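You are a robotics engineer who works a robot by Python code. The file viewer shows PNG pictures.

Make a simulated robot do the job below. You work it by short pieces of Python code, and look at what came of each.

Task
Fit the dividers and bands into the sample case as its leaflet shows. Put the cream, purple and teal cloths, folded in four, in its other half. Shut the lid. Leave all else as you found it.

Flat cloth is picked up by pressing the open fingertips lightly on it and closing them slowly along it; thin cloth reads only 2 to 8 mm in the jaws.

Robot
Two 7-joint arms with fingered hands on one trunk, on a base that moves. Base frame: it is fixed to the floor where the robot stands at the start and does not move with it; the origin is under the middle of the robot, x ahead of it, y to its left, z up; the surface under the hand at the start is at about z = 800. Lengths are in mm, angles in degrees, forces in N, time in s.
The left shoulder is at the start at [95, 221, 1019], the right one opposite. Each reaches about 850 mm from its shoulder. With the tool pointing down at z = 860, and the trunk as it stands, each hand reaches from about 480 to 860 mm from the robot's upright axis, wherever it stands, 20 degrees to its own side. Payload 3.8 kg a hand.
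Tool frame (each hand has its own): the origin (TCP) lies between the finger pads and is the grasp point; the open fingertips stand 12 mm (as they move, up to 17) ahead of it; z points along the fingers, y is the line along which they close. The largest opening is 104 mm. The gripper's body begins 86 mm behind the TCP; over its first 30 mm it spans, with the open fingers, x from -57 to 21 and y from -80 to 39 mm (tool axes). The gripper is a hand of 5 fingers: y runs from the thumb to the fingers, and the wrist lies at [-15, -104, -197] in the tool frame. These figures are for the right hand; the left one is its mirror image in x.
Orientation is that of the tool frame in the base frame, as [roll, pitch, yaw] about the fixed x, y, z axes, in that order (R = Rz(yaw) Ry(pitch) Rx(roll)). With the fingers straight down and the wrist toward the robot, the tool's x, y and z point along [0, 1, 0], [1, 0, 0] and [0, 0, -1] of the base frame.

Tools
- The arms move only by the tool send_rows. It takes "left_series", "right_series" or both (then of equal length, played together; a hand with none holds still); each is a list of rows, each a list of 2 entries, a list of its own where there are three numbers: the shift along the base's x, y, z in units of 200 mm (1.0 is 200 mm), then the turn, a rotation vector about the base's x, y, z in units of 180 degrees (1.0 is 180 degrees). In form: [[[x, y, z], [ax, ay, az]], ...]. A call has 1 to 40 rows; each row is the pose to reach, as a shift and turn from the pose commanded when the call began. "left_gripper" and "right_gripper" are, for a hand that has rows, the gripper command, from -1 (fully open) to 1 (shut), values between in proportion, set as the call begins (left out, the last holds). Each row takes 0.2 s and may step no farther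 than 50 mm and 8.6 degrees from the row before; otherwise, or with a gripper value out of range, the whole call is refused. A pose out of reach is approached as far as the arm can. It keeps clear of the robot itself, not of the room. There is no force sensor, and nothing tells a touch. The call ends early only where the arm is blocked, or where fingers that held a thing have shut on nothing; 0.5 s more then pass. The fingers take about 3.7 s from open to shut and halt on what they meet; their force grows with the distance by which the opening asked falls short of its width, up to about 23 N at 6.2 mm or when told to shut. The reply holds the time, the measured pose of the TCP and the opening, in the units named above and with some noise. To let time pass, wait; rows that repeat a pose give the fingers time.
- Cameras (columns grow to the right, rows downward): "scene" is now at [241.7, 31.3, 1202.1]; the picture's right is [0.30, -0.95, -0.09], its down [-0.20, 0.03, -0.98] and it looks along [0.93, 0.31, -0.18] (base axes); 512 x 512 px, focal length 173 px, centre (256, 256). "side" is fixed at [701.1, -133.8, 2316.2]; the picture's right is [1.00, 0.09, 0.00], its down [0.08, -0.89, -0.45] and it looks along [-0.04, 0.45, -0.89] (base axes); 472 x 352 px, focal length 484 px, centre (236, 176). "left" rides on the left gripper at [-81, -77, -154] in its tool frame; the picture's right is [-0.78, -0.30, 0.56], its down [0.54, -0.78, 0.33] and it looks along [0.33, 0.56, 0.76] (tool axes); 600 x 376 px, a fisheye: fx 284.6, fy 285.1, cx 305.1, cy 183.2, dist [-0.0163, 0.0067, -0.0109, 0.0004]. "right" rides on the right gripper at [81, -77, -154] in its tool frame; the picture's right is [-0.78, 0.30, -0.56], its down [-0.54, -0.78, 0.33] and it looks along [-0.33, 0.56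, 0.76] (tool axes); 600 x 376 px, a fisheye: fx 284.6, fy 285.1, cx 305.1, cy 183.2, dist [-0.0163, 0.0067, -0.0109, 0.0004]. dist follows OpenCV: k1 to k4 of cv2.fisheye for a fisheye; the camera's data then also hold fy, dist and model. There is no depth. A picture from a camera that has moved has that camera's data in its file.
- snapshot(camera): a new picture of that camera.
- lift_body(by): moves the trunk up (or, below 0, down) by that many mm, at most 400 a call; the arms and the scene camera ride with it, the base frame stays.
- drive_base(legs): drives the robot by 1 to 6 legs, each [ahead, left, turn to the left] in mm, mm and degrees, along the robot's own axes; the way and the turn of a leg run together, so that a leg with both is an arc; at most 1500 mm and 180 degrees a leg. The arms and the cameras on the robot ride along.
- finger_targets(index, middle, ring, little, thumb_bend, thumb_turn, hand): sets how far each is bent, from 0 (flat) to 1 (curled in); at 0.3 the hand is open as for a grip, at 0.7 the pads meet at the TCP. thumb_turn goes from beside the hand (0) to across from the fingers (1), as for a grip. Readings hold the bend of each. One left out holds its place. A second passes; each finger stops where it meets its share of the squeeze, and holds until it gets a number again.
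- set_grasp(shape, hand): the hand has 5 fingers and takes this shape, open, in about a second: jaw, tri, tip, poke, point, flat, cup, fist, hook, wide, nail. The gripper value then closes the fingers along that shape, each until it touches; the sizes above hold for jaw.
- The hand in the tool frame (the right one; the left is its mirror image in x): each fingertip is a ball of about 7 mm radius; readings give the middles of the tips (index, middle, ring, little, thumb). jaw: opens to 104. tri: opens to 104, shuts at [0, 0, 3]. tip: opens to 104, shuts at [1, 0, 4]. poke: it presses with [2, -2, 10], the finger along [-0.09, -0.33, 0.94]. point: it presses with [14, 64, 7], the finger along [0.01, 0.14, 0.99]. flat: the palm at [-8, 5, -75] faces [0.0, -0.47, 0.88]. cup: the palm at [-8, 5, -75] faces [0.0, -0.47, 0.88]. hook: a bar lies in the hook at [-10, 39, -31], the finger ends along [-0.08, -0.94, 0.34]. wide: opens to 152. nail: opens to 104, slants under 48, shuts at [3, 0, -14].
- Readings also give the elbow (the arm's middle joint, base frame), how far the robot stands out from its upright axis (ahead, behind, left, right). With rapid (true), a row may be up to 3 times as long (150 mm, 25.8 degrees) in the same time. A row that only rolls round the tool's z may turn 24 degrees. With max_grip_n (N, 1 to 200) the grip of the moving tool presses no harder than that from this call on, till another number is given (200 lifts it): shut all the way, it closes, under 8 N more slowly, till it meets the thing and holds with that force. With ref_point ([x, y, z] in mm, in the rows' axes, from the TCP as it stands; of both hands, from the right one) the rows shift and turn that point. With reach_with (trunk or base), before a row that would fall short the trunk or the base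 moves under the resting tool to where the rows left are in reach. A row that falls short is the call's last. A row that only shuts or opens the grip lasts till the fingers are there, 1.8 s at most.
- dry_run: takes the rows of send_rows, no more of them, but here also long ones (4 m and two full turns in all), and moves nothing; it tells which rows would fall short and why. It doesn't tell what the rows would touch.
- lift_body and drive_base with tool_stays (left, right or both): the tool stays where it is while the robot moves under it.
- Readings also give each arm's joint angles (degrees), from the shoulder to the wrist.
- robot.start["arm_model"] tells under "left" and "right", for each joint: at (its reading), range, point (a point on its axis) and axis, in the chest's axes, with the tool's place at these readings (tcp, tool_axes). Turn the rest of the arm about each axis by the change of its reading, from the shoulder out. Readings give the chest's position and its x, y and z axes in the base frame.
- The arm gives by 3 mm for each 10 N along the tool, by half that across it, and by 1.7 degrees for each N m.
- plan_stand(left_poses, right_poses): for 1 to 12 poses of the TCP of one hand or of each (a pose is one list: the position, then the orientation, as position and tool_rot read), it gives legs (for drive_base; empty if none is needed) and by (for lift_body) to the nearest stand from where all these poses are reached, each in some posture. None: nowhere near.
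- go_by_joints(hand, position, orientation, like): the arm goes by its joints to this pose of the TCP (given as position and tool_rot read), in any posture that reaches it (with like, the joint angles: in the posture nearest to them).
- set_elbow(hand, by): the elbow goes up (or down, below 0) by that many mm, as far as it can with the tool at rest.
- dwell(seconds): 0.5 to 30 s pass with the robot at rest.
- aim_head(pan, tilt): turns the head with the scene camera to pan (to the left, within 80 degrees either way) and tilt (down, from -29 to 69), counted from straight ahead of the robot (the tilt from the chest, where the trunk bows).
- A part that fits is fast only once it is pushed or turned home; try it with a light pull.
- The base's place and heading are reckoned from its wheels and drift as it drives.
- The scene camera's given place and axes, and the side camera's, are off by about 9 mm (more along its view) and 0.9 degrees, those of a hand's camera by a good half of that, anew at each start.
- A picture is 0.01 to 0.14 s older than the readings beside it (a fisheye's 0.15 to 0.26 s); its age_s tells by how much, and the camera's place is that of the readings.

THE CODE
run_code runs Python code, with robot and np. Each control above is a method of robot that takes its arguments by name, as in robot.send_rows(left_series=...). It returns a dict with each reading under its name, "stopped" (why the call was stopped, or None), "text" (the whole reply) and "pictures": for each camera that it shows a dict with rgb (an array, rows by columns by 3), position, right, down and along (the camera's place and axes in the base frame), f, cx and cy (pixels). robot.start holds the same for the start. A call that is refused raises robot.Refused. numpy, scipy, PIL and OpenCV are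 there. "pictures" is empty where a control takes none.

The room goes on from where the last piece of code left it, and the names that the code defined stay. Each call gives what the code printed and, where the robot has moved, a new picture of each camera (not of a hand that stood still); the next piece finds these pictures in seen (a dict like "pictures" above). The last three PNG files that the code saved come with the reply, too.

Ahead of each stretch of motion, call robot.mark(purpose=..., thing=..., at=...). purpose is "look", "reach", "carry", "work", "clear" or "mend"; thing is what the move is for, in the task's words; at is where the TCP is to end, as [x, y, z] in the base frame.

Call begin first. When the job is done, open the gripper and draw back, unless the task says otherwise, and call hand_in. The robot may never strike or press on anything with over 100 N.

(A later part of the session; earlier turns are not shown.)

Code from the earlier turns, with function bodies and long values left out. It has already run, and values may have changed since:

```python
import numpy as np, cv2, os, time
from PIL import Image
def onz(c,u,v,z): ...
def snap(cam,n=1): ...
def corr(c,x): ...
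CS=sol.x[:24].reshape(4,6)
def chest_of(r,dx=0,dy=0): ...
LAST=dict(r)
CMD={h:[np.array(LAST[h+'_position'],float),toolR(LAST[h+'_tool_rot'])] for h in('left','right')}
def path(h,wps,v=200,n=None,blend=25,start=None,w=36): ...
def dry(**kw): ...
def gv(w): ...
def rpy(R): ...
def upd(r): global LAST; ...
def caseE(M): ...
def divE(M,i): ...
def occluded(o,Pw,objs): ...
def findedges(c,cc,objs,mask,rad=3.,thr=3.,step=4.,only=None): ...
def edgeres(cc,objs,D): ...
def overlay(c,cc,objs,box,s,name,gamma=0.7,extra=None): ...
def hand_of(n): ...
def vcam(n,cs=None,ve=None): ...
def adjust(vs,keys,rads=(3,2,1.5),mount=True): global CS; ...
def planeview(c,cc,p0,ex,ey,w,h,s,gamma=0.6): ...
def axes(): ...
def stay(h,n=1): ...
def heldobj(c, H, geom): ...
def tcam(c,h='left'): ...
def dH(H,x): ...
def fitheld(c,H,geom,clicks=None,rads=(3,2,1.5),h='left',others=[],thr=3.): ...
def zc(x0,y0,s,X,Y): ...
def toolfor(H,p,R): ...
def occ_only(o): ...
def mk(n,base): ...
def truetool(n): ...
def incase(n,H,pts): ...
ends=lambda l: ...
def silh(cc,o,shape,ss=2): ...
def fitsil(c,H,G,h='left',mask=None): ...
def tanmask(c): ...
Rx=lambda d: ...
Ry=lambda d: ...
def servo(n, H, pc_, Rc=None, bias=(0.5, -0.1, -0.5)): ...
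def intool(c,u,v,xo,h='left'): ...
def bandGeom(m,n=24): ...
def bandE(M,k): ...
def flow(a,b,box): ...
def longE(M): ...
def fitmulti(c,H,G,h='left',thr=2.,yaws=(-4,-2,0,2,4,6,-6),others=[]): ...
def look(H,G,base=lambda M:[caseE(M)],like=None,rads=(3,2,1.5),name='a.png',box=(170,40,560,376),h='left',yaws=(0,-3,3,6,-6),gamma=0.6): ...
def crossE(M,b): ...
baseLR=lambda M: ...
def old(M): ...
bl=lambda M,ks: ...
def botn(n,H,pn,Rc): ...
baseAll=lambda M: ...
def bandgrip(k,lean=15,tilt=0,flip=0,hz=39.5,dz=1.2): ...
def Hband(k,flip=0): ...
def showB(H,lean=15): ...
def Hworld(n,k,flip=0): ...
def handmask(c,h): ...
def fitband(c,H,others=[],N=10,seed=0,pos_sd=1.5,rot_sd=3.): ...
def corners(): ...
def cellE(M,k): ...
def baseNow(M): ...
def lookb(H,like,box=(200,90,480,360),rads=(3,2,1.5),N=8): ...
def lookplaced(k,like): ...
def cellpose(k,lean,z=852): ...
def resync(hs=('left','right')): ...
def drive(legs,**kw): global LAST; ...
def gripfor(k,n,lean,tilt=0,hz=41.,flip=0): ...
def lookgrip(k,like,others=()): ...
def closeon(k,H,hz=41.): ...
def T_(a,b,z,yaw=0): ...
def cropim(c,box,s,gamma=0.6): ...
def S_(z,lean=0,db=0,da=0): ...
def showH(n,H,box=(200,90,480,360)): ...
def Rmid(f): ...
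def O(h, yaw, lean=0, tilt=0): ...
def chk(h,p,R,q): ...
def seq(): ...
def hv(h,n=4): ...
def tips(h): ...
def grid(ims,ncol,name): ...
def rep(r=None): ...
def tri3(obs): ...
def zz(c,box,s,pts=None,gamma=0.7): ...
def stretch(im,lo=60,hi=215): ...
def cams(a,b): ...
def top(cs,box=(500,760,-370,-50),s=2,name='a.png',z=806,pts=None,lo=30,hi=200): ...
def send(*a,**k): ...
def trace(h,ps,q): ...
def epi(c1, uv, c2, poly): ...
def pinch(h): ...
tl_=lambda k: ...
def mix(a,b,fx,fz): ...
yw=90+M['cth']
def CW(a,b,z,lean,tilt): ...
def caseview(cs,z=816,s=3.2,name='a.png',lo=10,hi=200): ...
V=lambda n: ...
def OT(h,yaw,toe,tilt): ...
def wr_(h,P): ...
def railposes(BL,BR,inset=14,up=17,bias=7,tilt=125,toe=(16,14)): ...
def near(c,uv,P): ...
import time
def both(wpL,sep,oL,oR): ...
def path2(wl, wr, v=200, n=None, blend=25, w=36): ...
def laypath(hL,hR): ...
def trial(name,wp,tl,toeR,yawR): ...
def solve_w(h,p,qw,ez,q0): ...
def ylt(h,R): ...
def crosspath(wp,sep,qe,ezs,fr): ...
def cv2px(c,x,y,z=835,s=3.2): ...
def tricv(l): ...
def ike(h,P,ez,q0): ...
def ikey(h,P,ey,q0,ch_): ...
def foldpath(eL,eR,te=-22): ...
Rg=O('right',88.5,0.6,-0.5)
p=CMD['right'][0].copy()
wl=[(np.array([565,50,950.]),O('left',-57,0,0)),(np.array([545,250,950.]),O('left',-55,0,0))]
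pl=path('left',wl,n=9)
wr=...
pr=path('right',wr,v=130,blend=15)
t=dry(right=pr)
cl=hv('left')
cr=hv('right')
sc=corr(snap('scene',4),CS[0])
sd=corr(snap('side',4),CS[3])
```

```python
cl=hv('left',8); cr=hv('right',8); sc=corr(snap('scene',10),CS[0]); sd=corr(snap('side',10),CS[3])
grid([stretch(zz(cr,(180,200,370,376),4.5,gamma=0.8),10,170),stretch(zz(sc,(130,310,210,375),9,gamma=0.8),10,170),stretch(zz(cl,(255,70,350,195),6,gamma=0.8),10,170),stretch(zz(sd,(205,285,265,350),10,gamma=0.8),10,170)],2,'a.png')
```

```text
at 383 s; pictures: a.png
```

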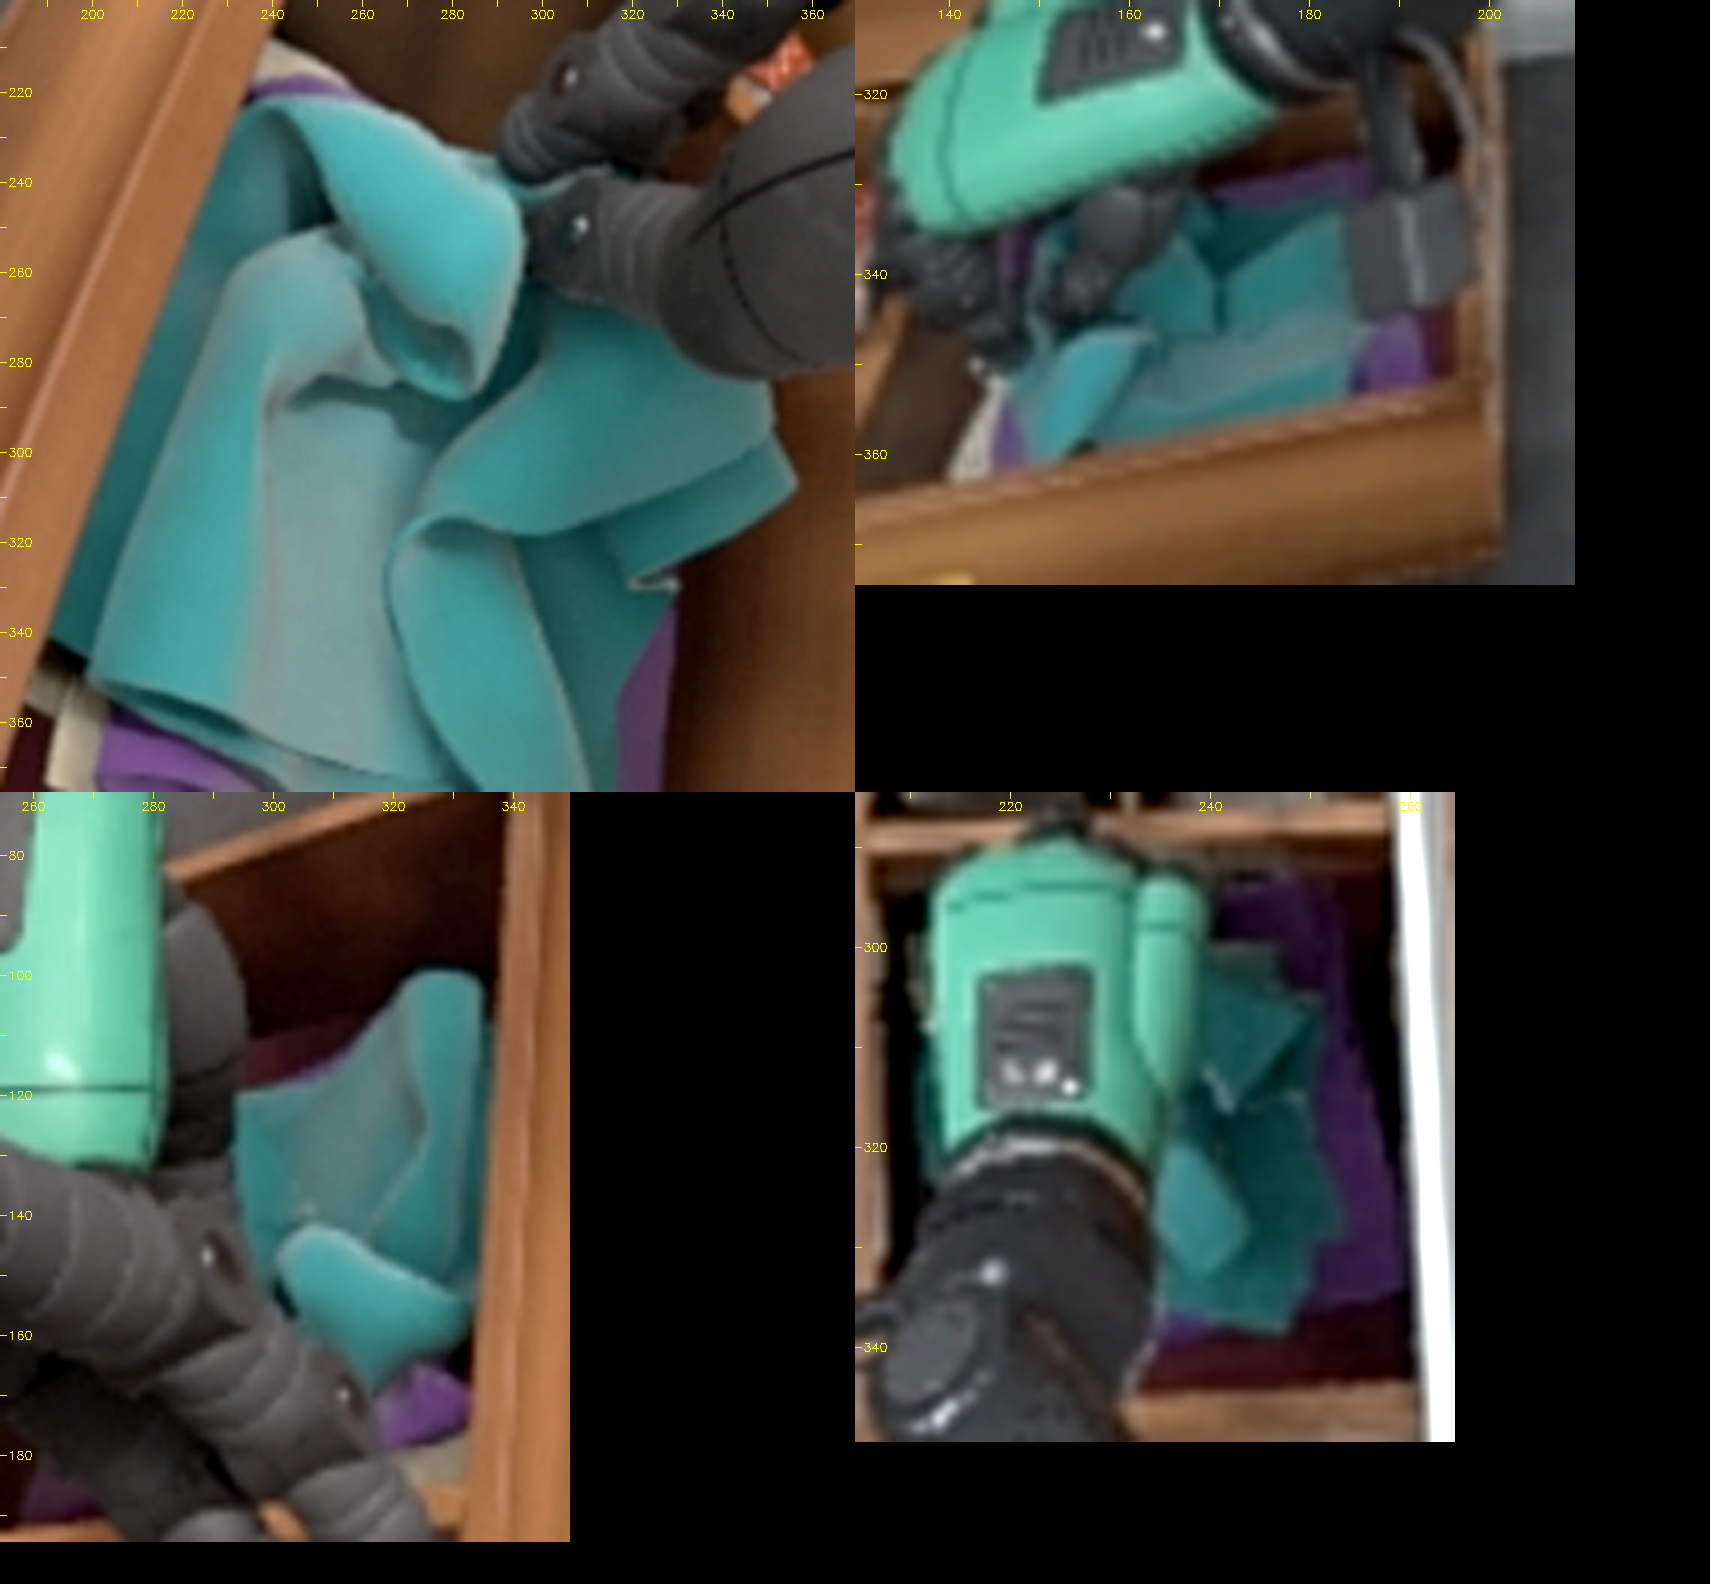

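```python
ch=chest_of(LAST); print(LAST['robot x, y, heading'],LAST['stands out'])
for lean in(14,24,32):
  for te in(-25,-38):
    wr=[CW(-11,-56,900,lean,5),CW(-11,-58,912,lean,-15),CW(-11,-46,885,lean,te),CW(-11,-42,876,lean,te)]
    pr=path('right',wr,v=90,blend=10); t=dry(right=pr); print(lean,te,len(pr),t.split('\n')[0][:330])
```

```text
[71.8, -39.4, -0.2] [630.0, 380.0, 570.0, 330.0]
14 -25 10 right hand would fall short: row 8, 9, 10 (row 8: joint 2 at its end (1 is at the shoulder); short by 9.0 mm and 3.0 degrees; no clear posture reaches the last pose from here; it does with the base 100.0 mm ahead and 0.0 to the left; it does with the tool turned by [21.0, -16.0, 14.0] degrees about the base axes; with reach_with
14 -38 11 right hand would fall short: row 8, 9, 10, 11 (row 8: joint 2 at its end (1 is at the shoulder); short by 9.0 mm and 7.0 degrees; no clear posture reaches the last pose from here; it does with the base 71.0 mm ahead and 71.0 to the left; it does with the tool turned by [20.0, -14.0, 18.0] degrees about the base axes; with reach_
24 -25 10 every row is in reach
24 -38 11 right hand would fall short: row 9, 10, 11 (row 9: joint 2 at its end (1 is at the shoulder); short by 6.0 mm and 5.0 degrees; no clear posture reaches the last pose from here; it does with the base 100.0 mm ahead and 0.0 to the left; it does with the tool turned by [27.0, 4.0, 12.0] degrees about the base axes; with reach_with 
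32 -25 10 every row is in reach
32 -38 12 right hand would fall short: row 11, 12 (row 11: joint 2 at its end (1 is at the shoulder); short by 10.0 mm and 5.0 degrees; no clear posture reaches the last pose from here; it does with the base 100.0 mm ahead and 0.0 to the left; it does with the tool turned by [13.0, 2.0, 8.0] degrees about the base axes; with reach_with th
at 383 s; pictures: scene, side
```

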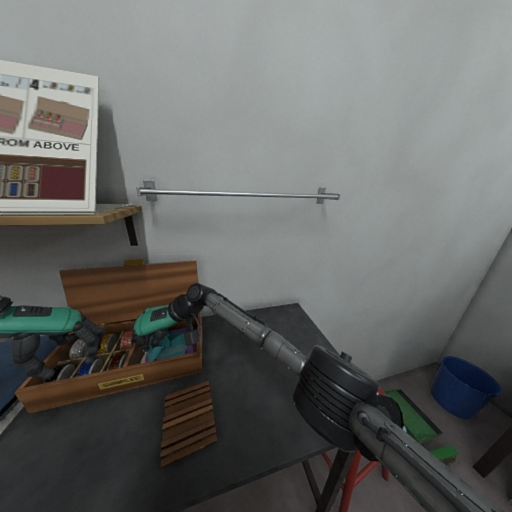

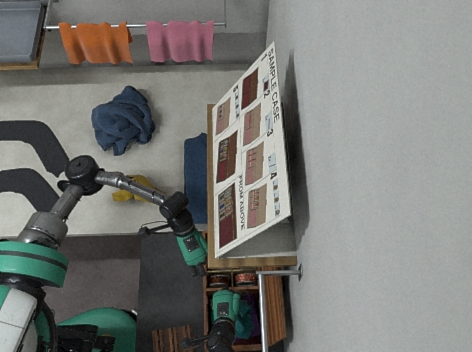

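```python
Image.fromarray(stretch(zz(sd,(0,190,230,352),5,gamma=0.7),10,220)).save('a.png')
for nm,uv,z in(('bench edge a',(20,237),790),('bench edge b',(130,235),790),('base left',(85,308),250),('base front',(122,335),250),('table front',(138,300),804)):
    print(nm,onz(sd,*uv,z).round())
P=CW(-11,-42,876,8,-42); P2=CW(-11,-58,915,8,-15)
r=robot.plan_stand(right_poses=[list(map(float,p_))+list(rpy(R_)) for p_,R_ in(P,P2,CMD['right'])]); print(r['text'][:400])
q0=np.array(LAST['right_joint angles'],float)
for dx,dy in((0,100),(0,140),(30,110),(30,140)):
    ch=chest_of(LAST,dx,dy); print(dx,dy,end=' '); chk('right',*P,q0)
```

```text
bench edge a [-58. 332. 790.]
bench edge b [305. 371. 790.]
base left [ 37. 214. 250.]
base front [213. 120. 250.]
table front [373. 158. 804.]
legs: [[75.0, 150.0, 0.0], [0.0, 0.0, 15.0]]
by: 0.0
0 100 right [657. 171. 876.] [100. -23. -90.  28.  80. -86. -46.] err 10.4 elbow [ 394.  -21. 1097.] wrist [ 625.  214. 1093.] cam [ 548.  203. 1029.]
0 140 right [657. 171. 876.] [100. -15. -89.  38.  79. -88. -44.] err 0.0 elbow [ 412.  -20. 1095.] wrist [ 634.  223. 1092.] cam [ 548.  203. 1029.]
30 110 right [657. 171. 876.] [100. -16. -90.  43.  80. -88. -38.] err 0.0 elbow [ 439.  -42. 1096.] wrist [ 634.  223. 1092.] cam [ 548.  203. 1029.]
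30 140 right [657. 171. 876.] [101.  -8. -91.  53.  81. -88. -36.] err 0.0 elbow [ 452.  -51. 1099.] wrist [ 634.  223. 1092.] cam [ 548.  203. 1029.]
at 383 s; pictures: scene, side, a.png
```

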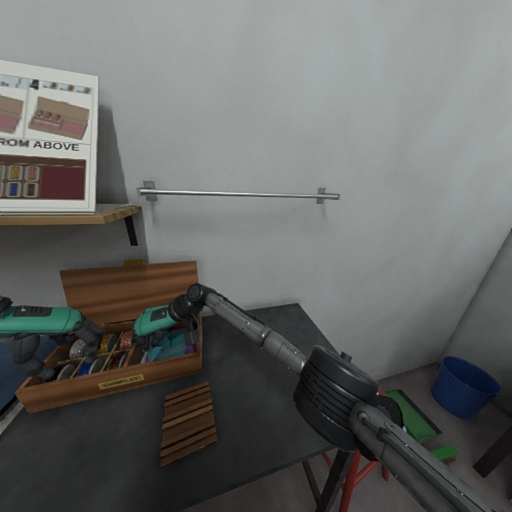

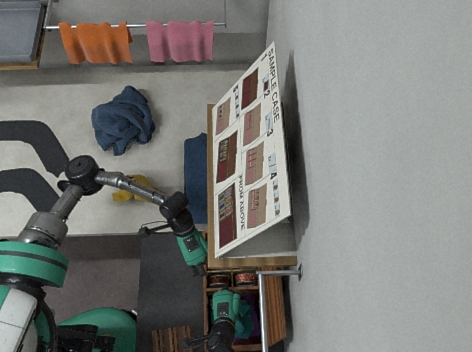

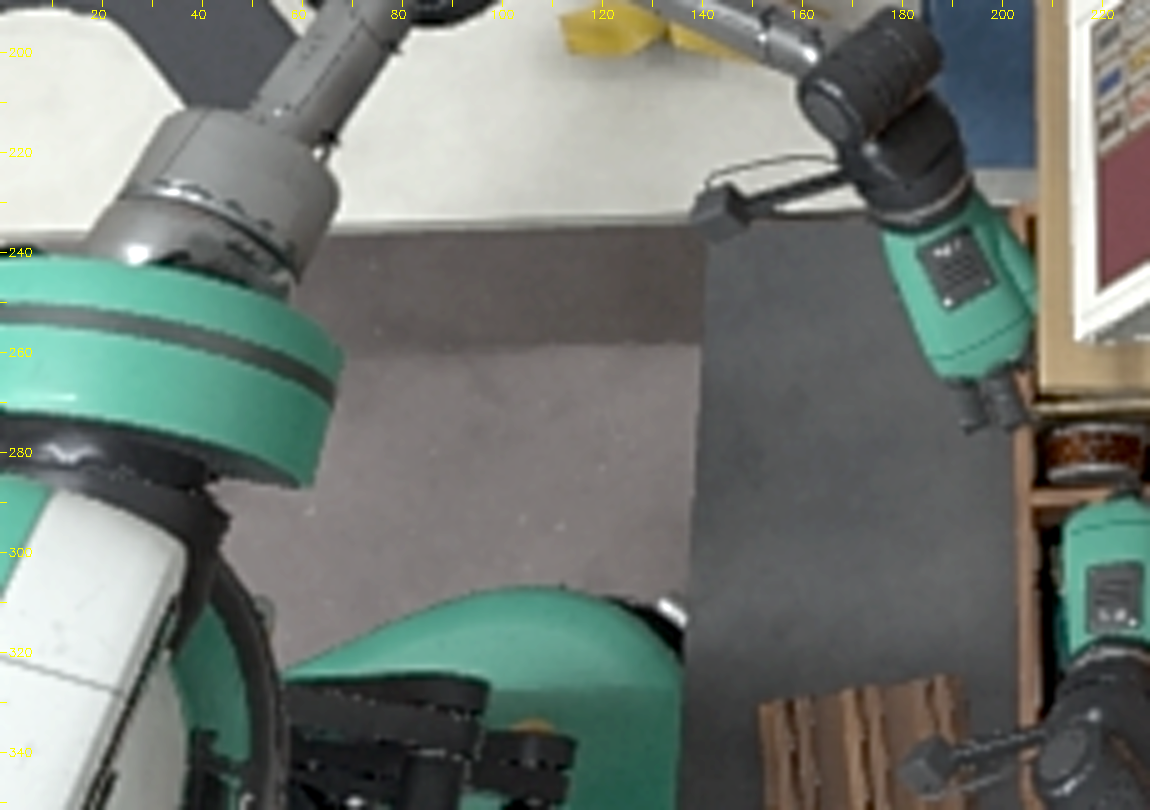

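```python
robot.mark(purpose='mend',thing='teal cloth',at=[float(x) for x in CMD['right'][0]])
r=drive([[30,105,0]],tool_stays='right'); print(r['stopped'],r['chest position'])
resync(); print(CMD['left'][0],CMD['right'][0],ylt('right',CMD['right'][1]))
```

```text
[104.   66.9  -0.2]
t 386.3 stopped None
left [574.2 355.6 952.3] err [-3.  -0.7  2.3] [ 0.   0.1 -0.1] grip 41.9 tri q [43.6, 75.4, -17.4, 111.9, 101.0, -76.1, -27.1] elbow [236.9, 565.8, 1046.1]
right [655.7 168.4 857.6] err [-1.1 -0.9  1.6] [-0.3  0.1  0.2] grip 0.0 tri q [69.6, 16.6, -57.9, 77.8, 91.7, -60.1, -62.6] elbow [420.9, -216.0, 963.0]
None [129.5, 64.0, 1107.7]
[574.2 355.6 952.3] [655.7 168.4 857.6] [97.9 13.9 16.7]
at 386 s; pictures: scene, left, side
```

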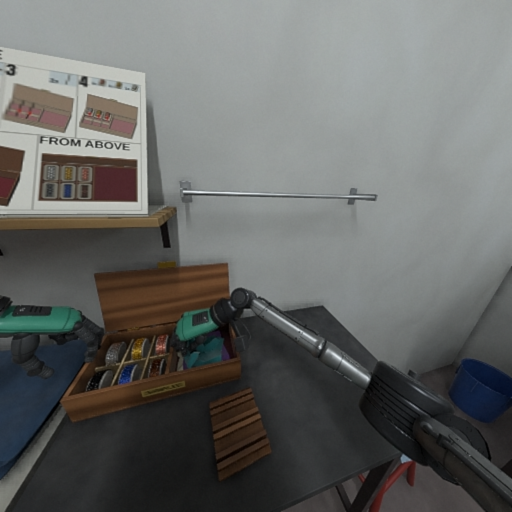

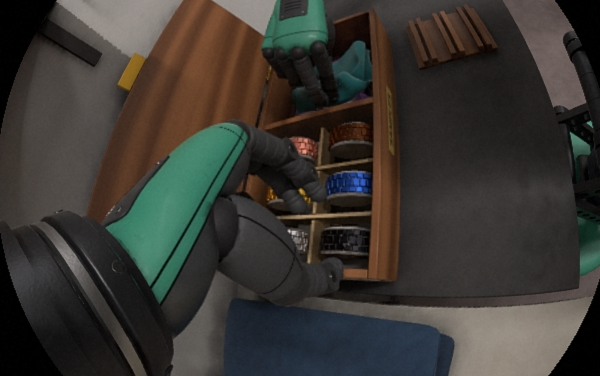

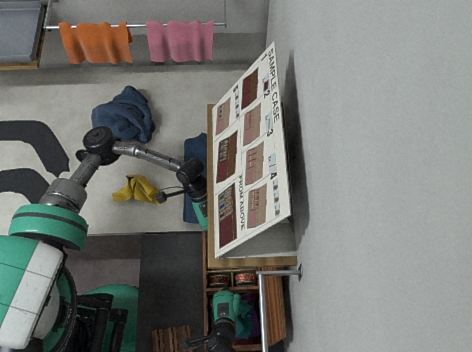

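```python
wr=[CW(-11,-54,896,10,4),CW(-11,-60,908,7,-18),CW(-11,-56,900,6,-36)]
pr=path('right',wr,v=90,blend=10); t=dry(right=pr+[CW(-11,-43,878,6,-40)]); print(len(pr),t.split('\n')[0][:330]); assert t.startswith('every')
print([wr_('right',b).round().tolist() for b in pr][-5:])
robot.mark(purpose='mend',thing='teal cloth',at=[float(x) for x in wr[-1][0]])
send(right=pr); rep()
time.sleep(0.6)
cl=hv('left',6); cr=hv('right',6); sc=corr(snap('scene',8),CS[0]); sd=corr(snap('side',8),CS[3])
grid([stretch(zz(cr,(170,160,410,376),3.5,gamma=0.8),10,170),stretch(zz(sc,(160,305,245,378),9,gamma=0.8),10,170),stretch(zz(cl,(275,15,390,125),6,gamma=0.8),10,170),stretch(zz(sd,(205,285,265,350),10,gamma=0.8),10,170)],2,'a.png')
```

```text
10 every row is in reach
[[652.0, 103.0, 1123.0], [651.0, 128.0, 1128.0], [649.0, 155.0, 1127.0], [647.0, 177.0, 1123.0], [646.0, 188.0, 1121.0]]
t 388.6 stopped None
right [658.6 158.3 899.9] err [ 0.2  0.9 -0.1] [-0.1 -0.1  0. ] grip 0.0 tri q [101.2, -10.2, -85.3, 48.7, 82.8, -89.0, -39.0] elbow [449.8, -76.0, 1103.1]
left 41.9 [[-8.8, 27.0, 4.0], [8.5, 26.7, 3.9], [-0.5, -28.8, 2.2]] [0.55, 0.55, 0.95, 0.96, 0.53, 1.0] z [948.2 948.2 950.1]
right 0.0 [[5.2, -0.5, 2.4], [-6.8, 4.2, 5.9], [-4.8, -10.8, 4.1]] [0.71, 0.7, 1.0, 1.0, 0.7, 1.0] z [897.7 893.4 903.4]
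at 389 s; pictures: scene, right, side, a.png
```

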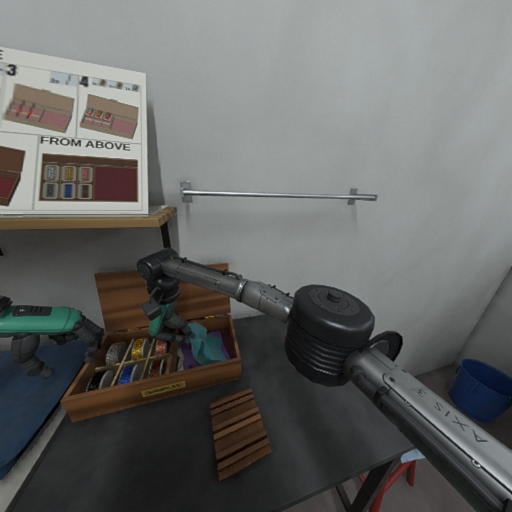

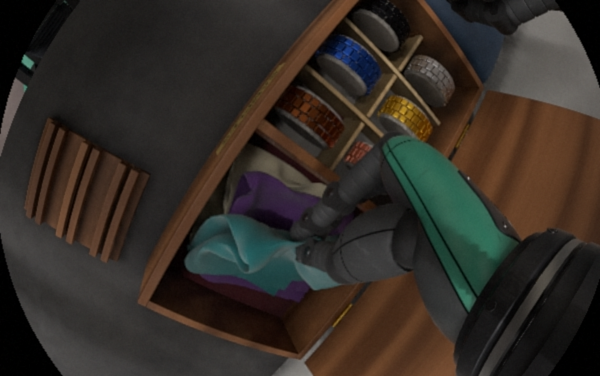

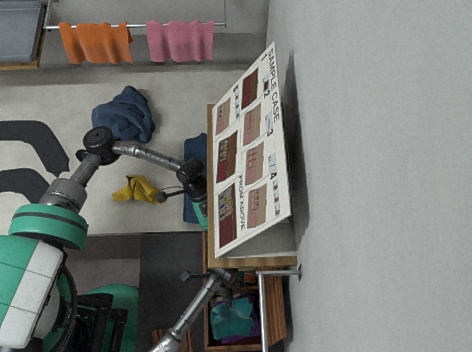

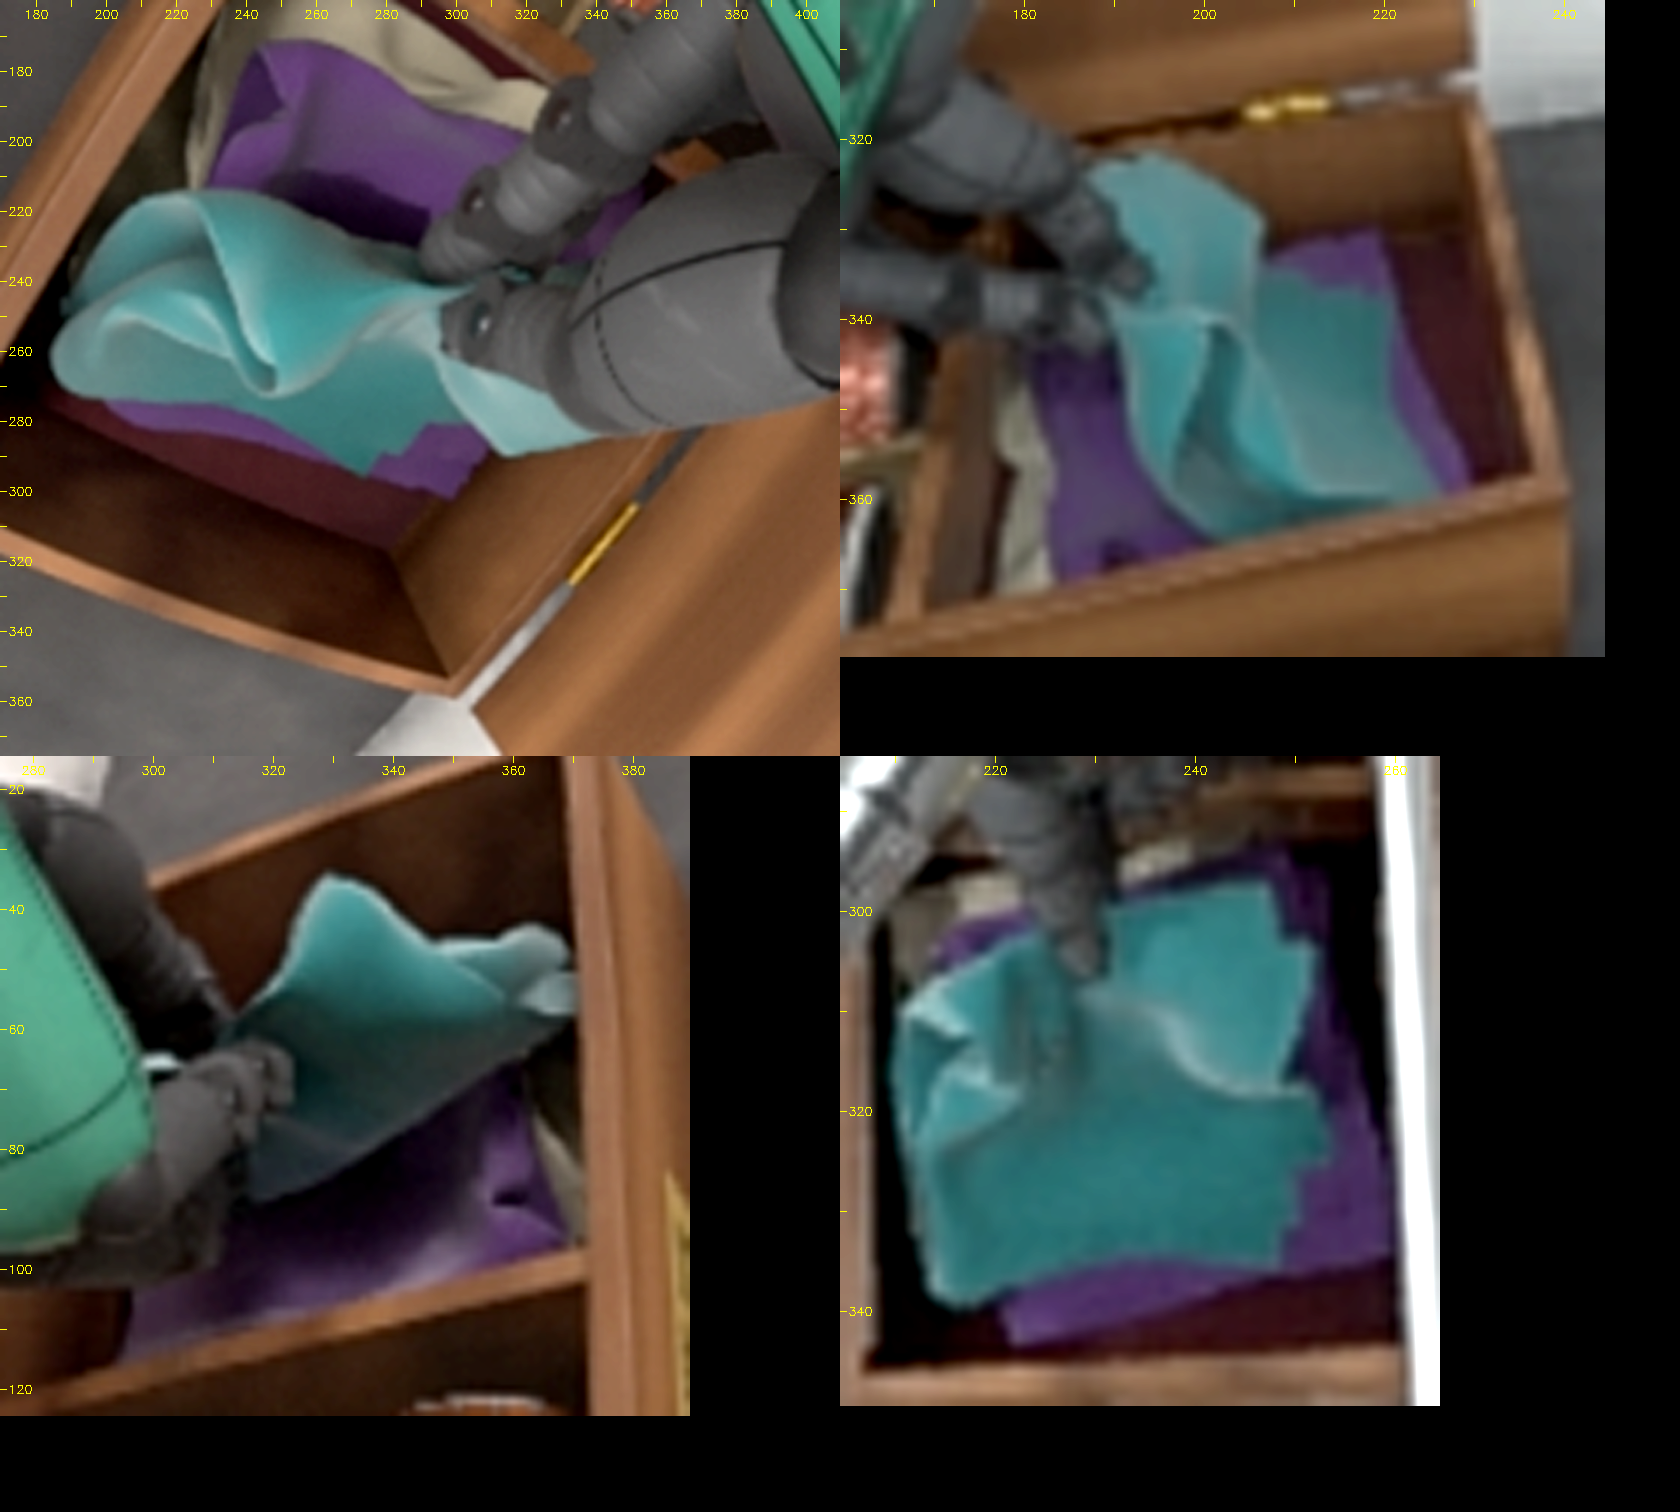

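```python
wr=[CW(-10,-47,891,5,-42),CW(-10,-38,883,4,-45)]
pr=path('right',wr,v=60,blend=6); t=dry(right=pr); print(len(pr),t.split('\n')[0][:330]); assert t.startswith('every')
send(right=pr); rep()
time.sleep(0.6)
def looks():
    global cl,cr,sc,sd
    cl=hv('left',6); cr=hv('right',6); sc=corr(snap('scene',8),CS[0]); sd=corr(snap('side',8),CS[3])
    grid([stretch(zz(cr,(170,160,410,376),3.5,gamma=0.8),10,170),stretch(zz(sc,(160,305,245,378),9,gamma=0.8),10,170),stretch(zz(cl,(275,15,390,125),6,gamma=0.8),10,170),stretch(zz(sd,(205,285,265,350),10,gamma=0.8),10,170)],2,'a.png')
looks()
```

```text
5 right hand would fall short: row 4, 5 (row 4: joint 2 at its end (1 is at the shoulder); short by 4.0 mm and 1.0 degrees; the last pose is in reach with the trunk moved by -50.0 mm; with reach_with the robot looks for a place from which the rows are in reach)
Traceback (most recent call last):
  File "code235", line 2, in <module>
    pr=path('right',wr,v=60,blend=6); t=dry(right=pr); print(len(pr),t.split('\n')[0][:330]); assert t.startswith('every')
                                                                                                     ~~~~~~~~~~~~^^^^^^^^^
AssertionError
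at 389 s; pictures: scene, side
```

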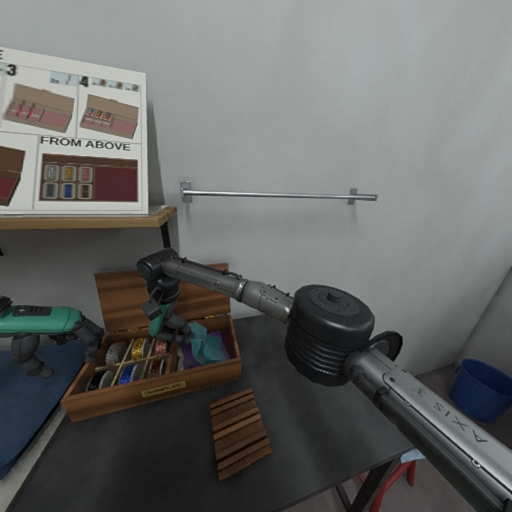

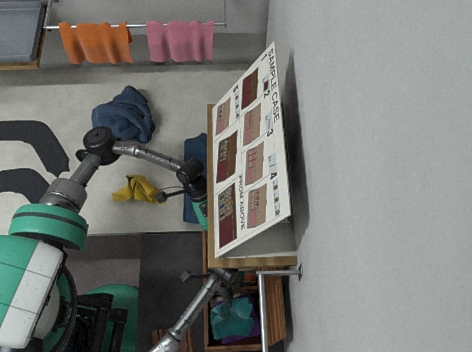

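```python
def looks():
    global cl,cr,sc,sd
    cl=hv('left',6); cr=hv('right',6); sc=corr(snap('scene',8),CS[0]); sd=corr(snap('side',8),CS[3])
    grid([stretch(zz(cr,(170,160,410,376),3.5,gamma=0.8),10,170),stretch(zz(sc,(160,305,245,378),9,gamma=0.8),10,170),stretch(zz(cl,(275,15,390,125),6,gamma=0.8),10,170),stretch(zz(sd,(205,285,265,350),10,gamma=0.8),10,170)],2,'a.png')
wr=[CW(-10,-47,890,7,-40),CW(-10,-38,881,8,-41)]
pr=path('right',wr,v=60,blend=6); t=dry(right=pr); print(len(pr),t.split('\n')[0][:330]); assert t.startswith('every')
send(right=pr); rep()
time.sleep(0.6); looks()
```

```text
5 every row is in reach
t 390.2 stopped None
right [657.1 175.8 881.4] err [0.1 0.4 0.4] [ 0.1 -0.1  0.1] grip 0.0 tri q [100.4, -17.6, -88.5, 40.9, 79.4, -88.4, -38.9] elbow [438.0, -40.1, 1097.0]
left 41.9 [[-8.8, 27.0, 4.0], [8.5, 26.7, 3.9], [-0.5, -28.8, 2.2]] [0.55, 0.55, 0.95, 0.96, 0.53, 1.0] z [948.6 948.6 950.5]
right 0.0 [[5.2, -0.5, 2.4], [-6.8, 4.2, 5.9], [-4.8, -10.8, 4.1]] [0.71, 0.7, 1.0, 1.0, 0.7, 1.0] z [879.2 875.2 886. ]
at 390 s; pictures: scene, right, side, a.png
```

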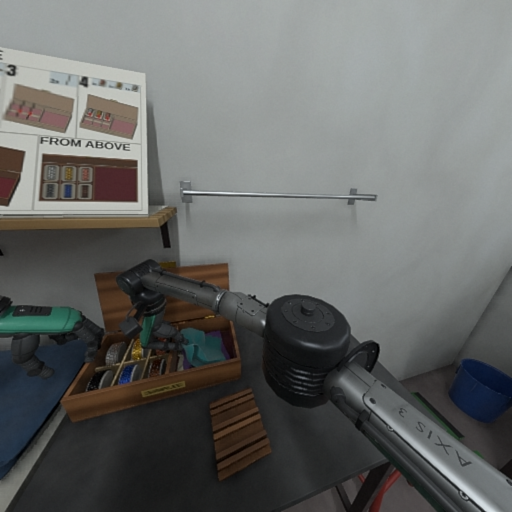

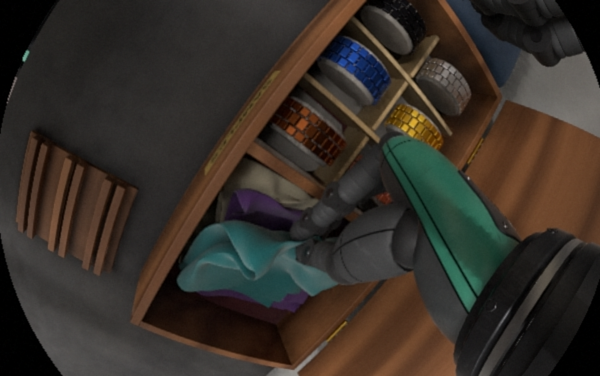

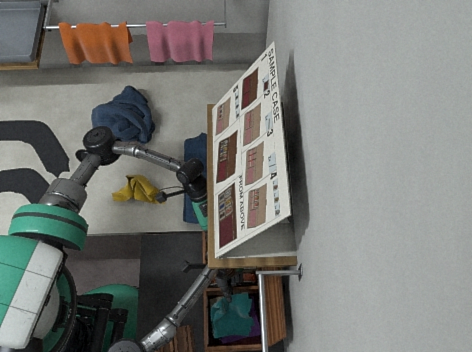

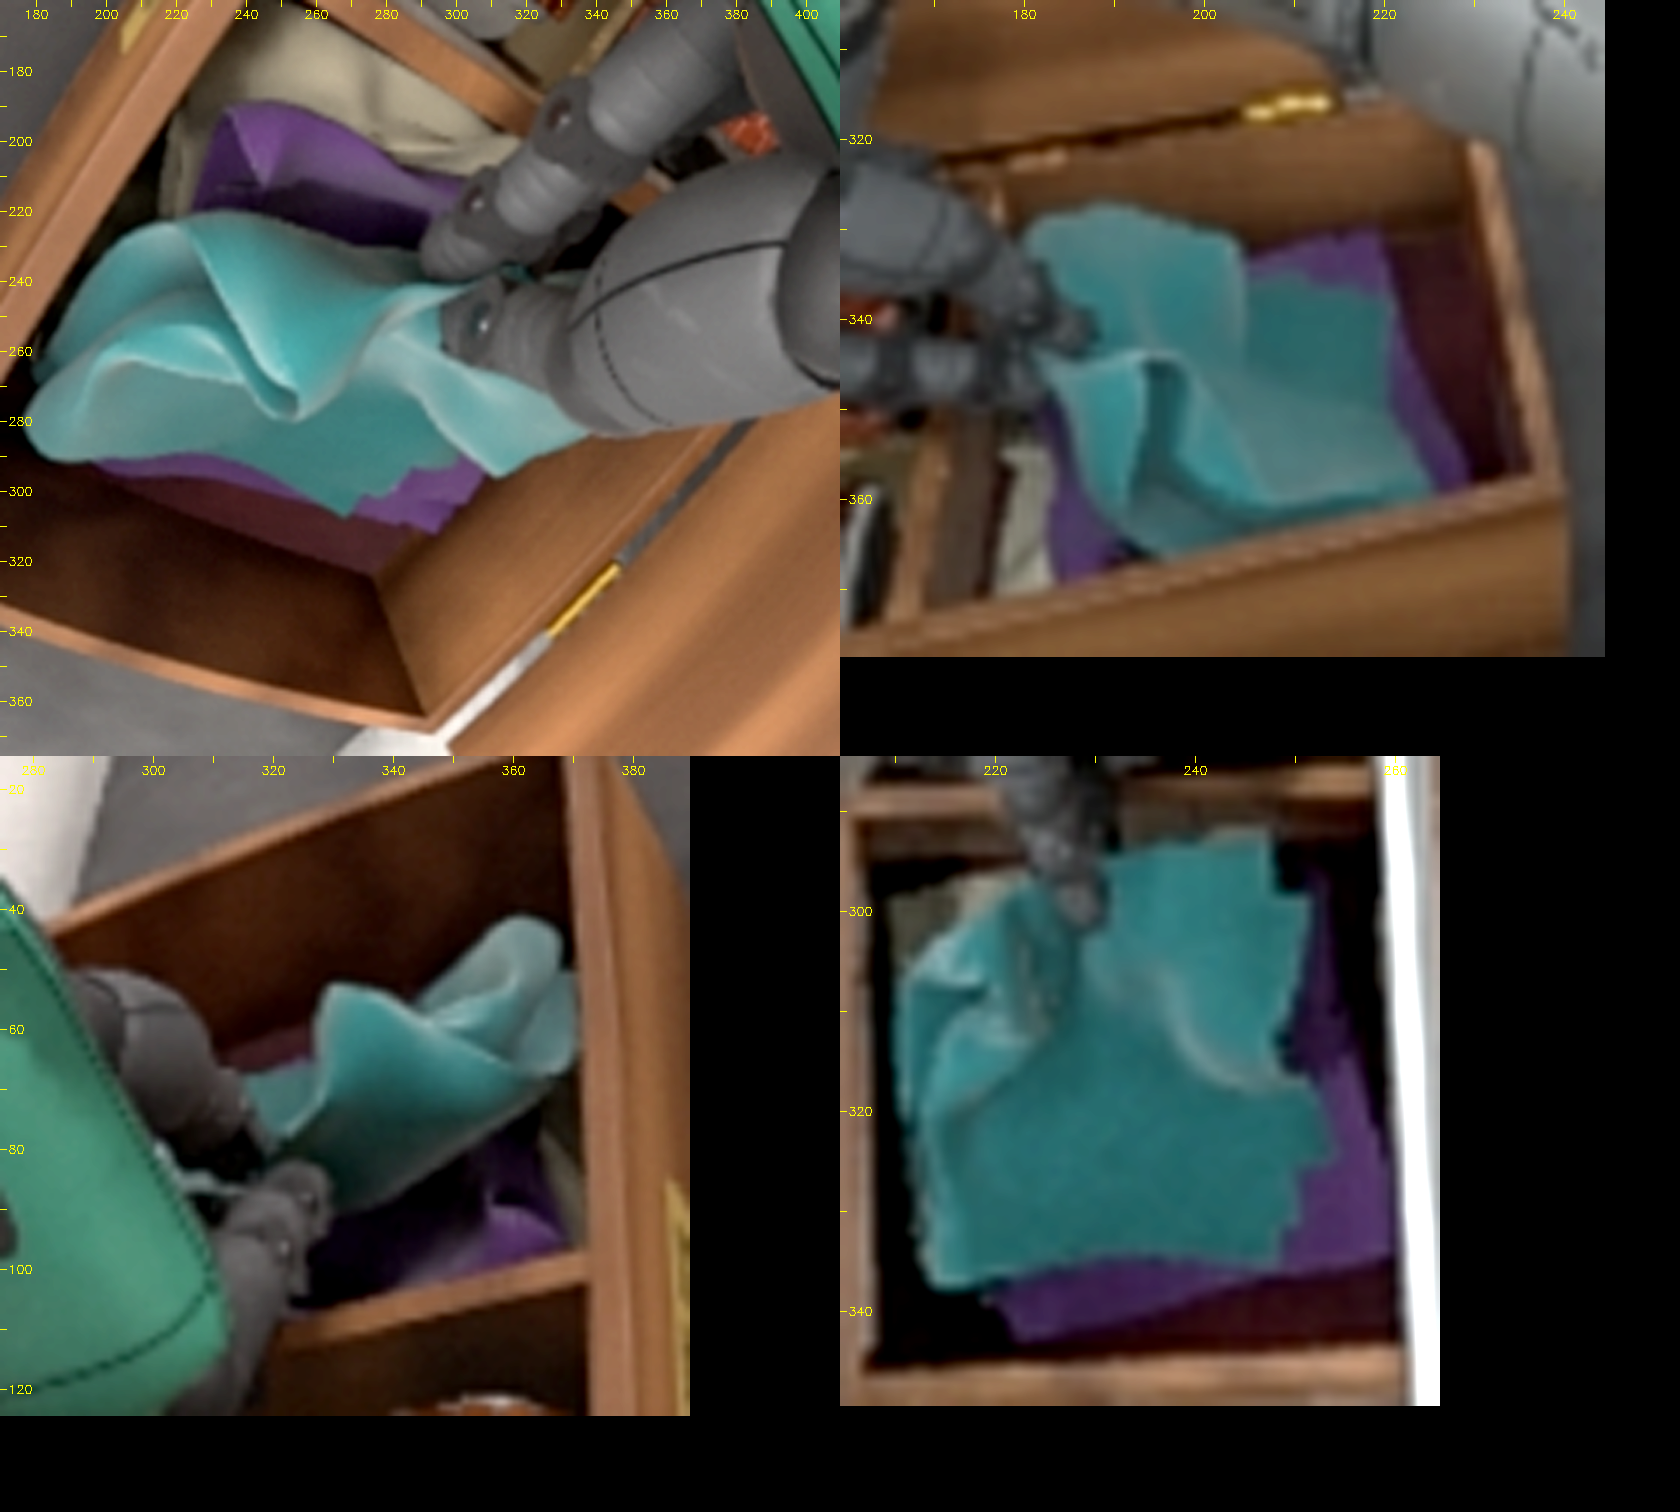

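```python
wr=[CW(-10,-30,886,9,-35),CW(-10,-18,900,10,-24),CW(-14,-18,925,12,-8),CW(-25,-60,950,12,10)]
pr=path('right',wr,v=110,blend=8); t=dry(right=pr); print(len(pr),t.split('\n')[0][:330]); assert t.startswith('every')
robot.mark(purpose='clear',thing='teal cloth',at=[float(x) for x in wr[-1][0]])
upd(robot.finger_targets(thumb_bend=0.5,index=0.66,middle=0.66,hand='right'))
send(right=pr); rep()
time.sleep(0.6); looks()
caseview((cl,cr,sc,sd),z=850,name='b.png')
```

```text
10 every row is in reach
t 394.2 stopped None
right [645.7 152.  950.6] err [0.6 0.4 0.6] [-0.1 -0.1 -0.1] grip 20.2 fingers q [86.9, 21.2, -66.1, 83.3, 98.0, -64.2, -48.1] elbow [443.9, -237.0, 1042.0]
left 41.9 [[-8.8, 27.0, 4.0], [8.5, 26.7, 3.9], [-0.5, -28.8, 2.2]] [0.55, 0.55, 0.95, 0.96, 0.53, 1.0] z [948.3 948.3 950.2]
right 20.2 [[6.2, 0.2, 3.4], [-11.1, 12.8, 3.5], [-5.4, -34.3, 3.4]] [0.71, 0.66, 1.0, 1.0, 0.58, 1.0] z [946.1 951.7 942.7]
at 394 s; pictures: scene, right, side, a.png, b.png
```

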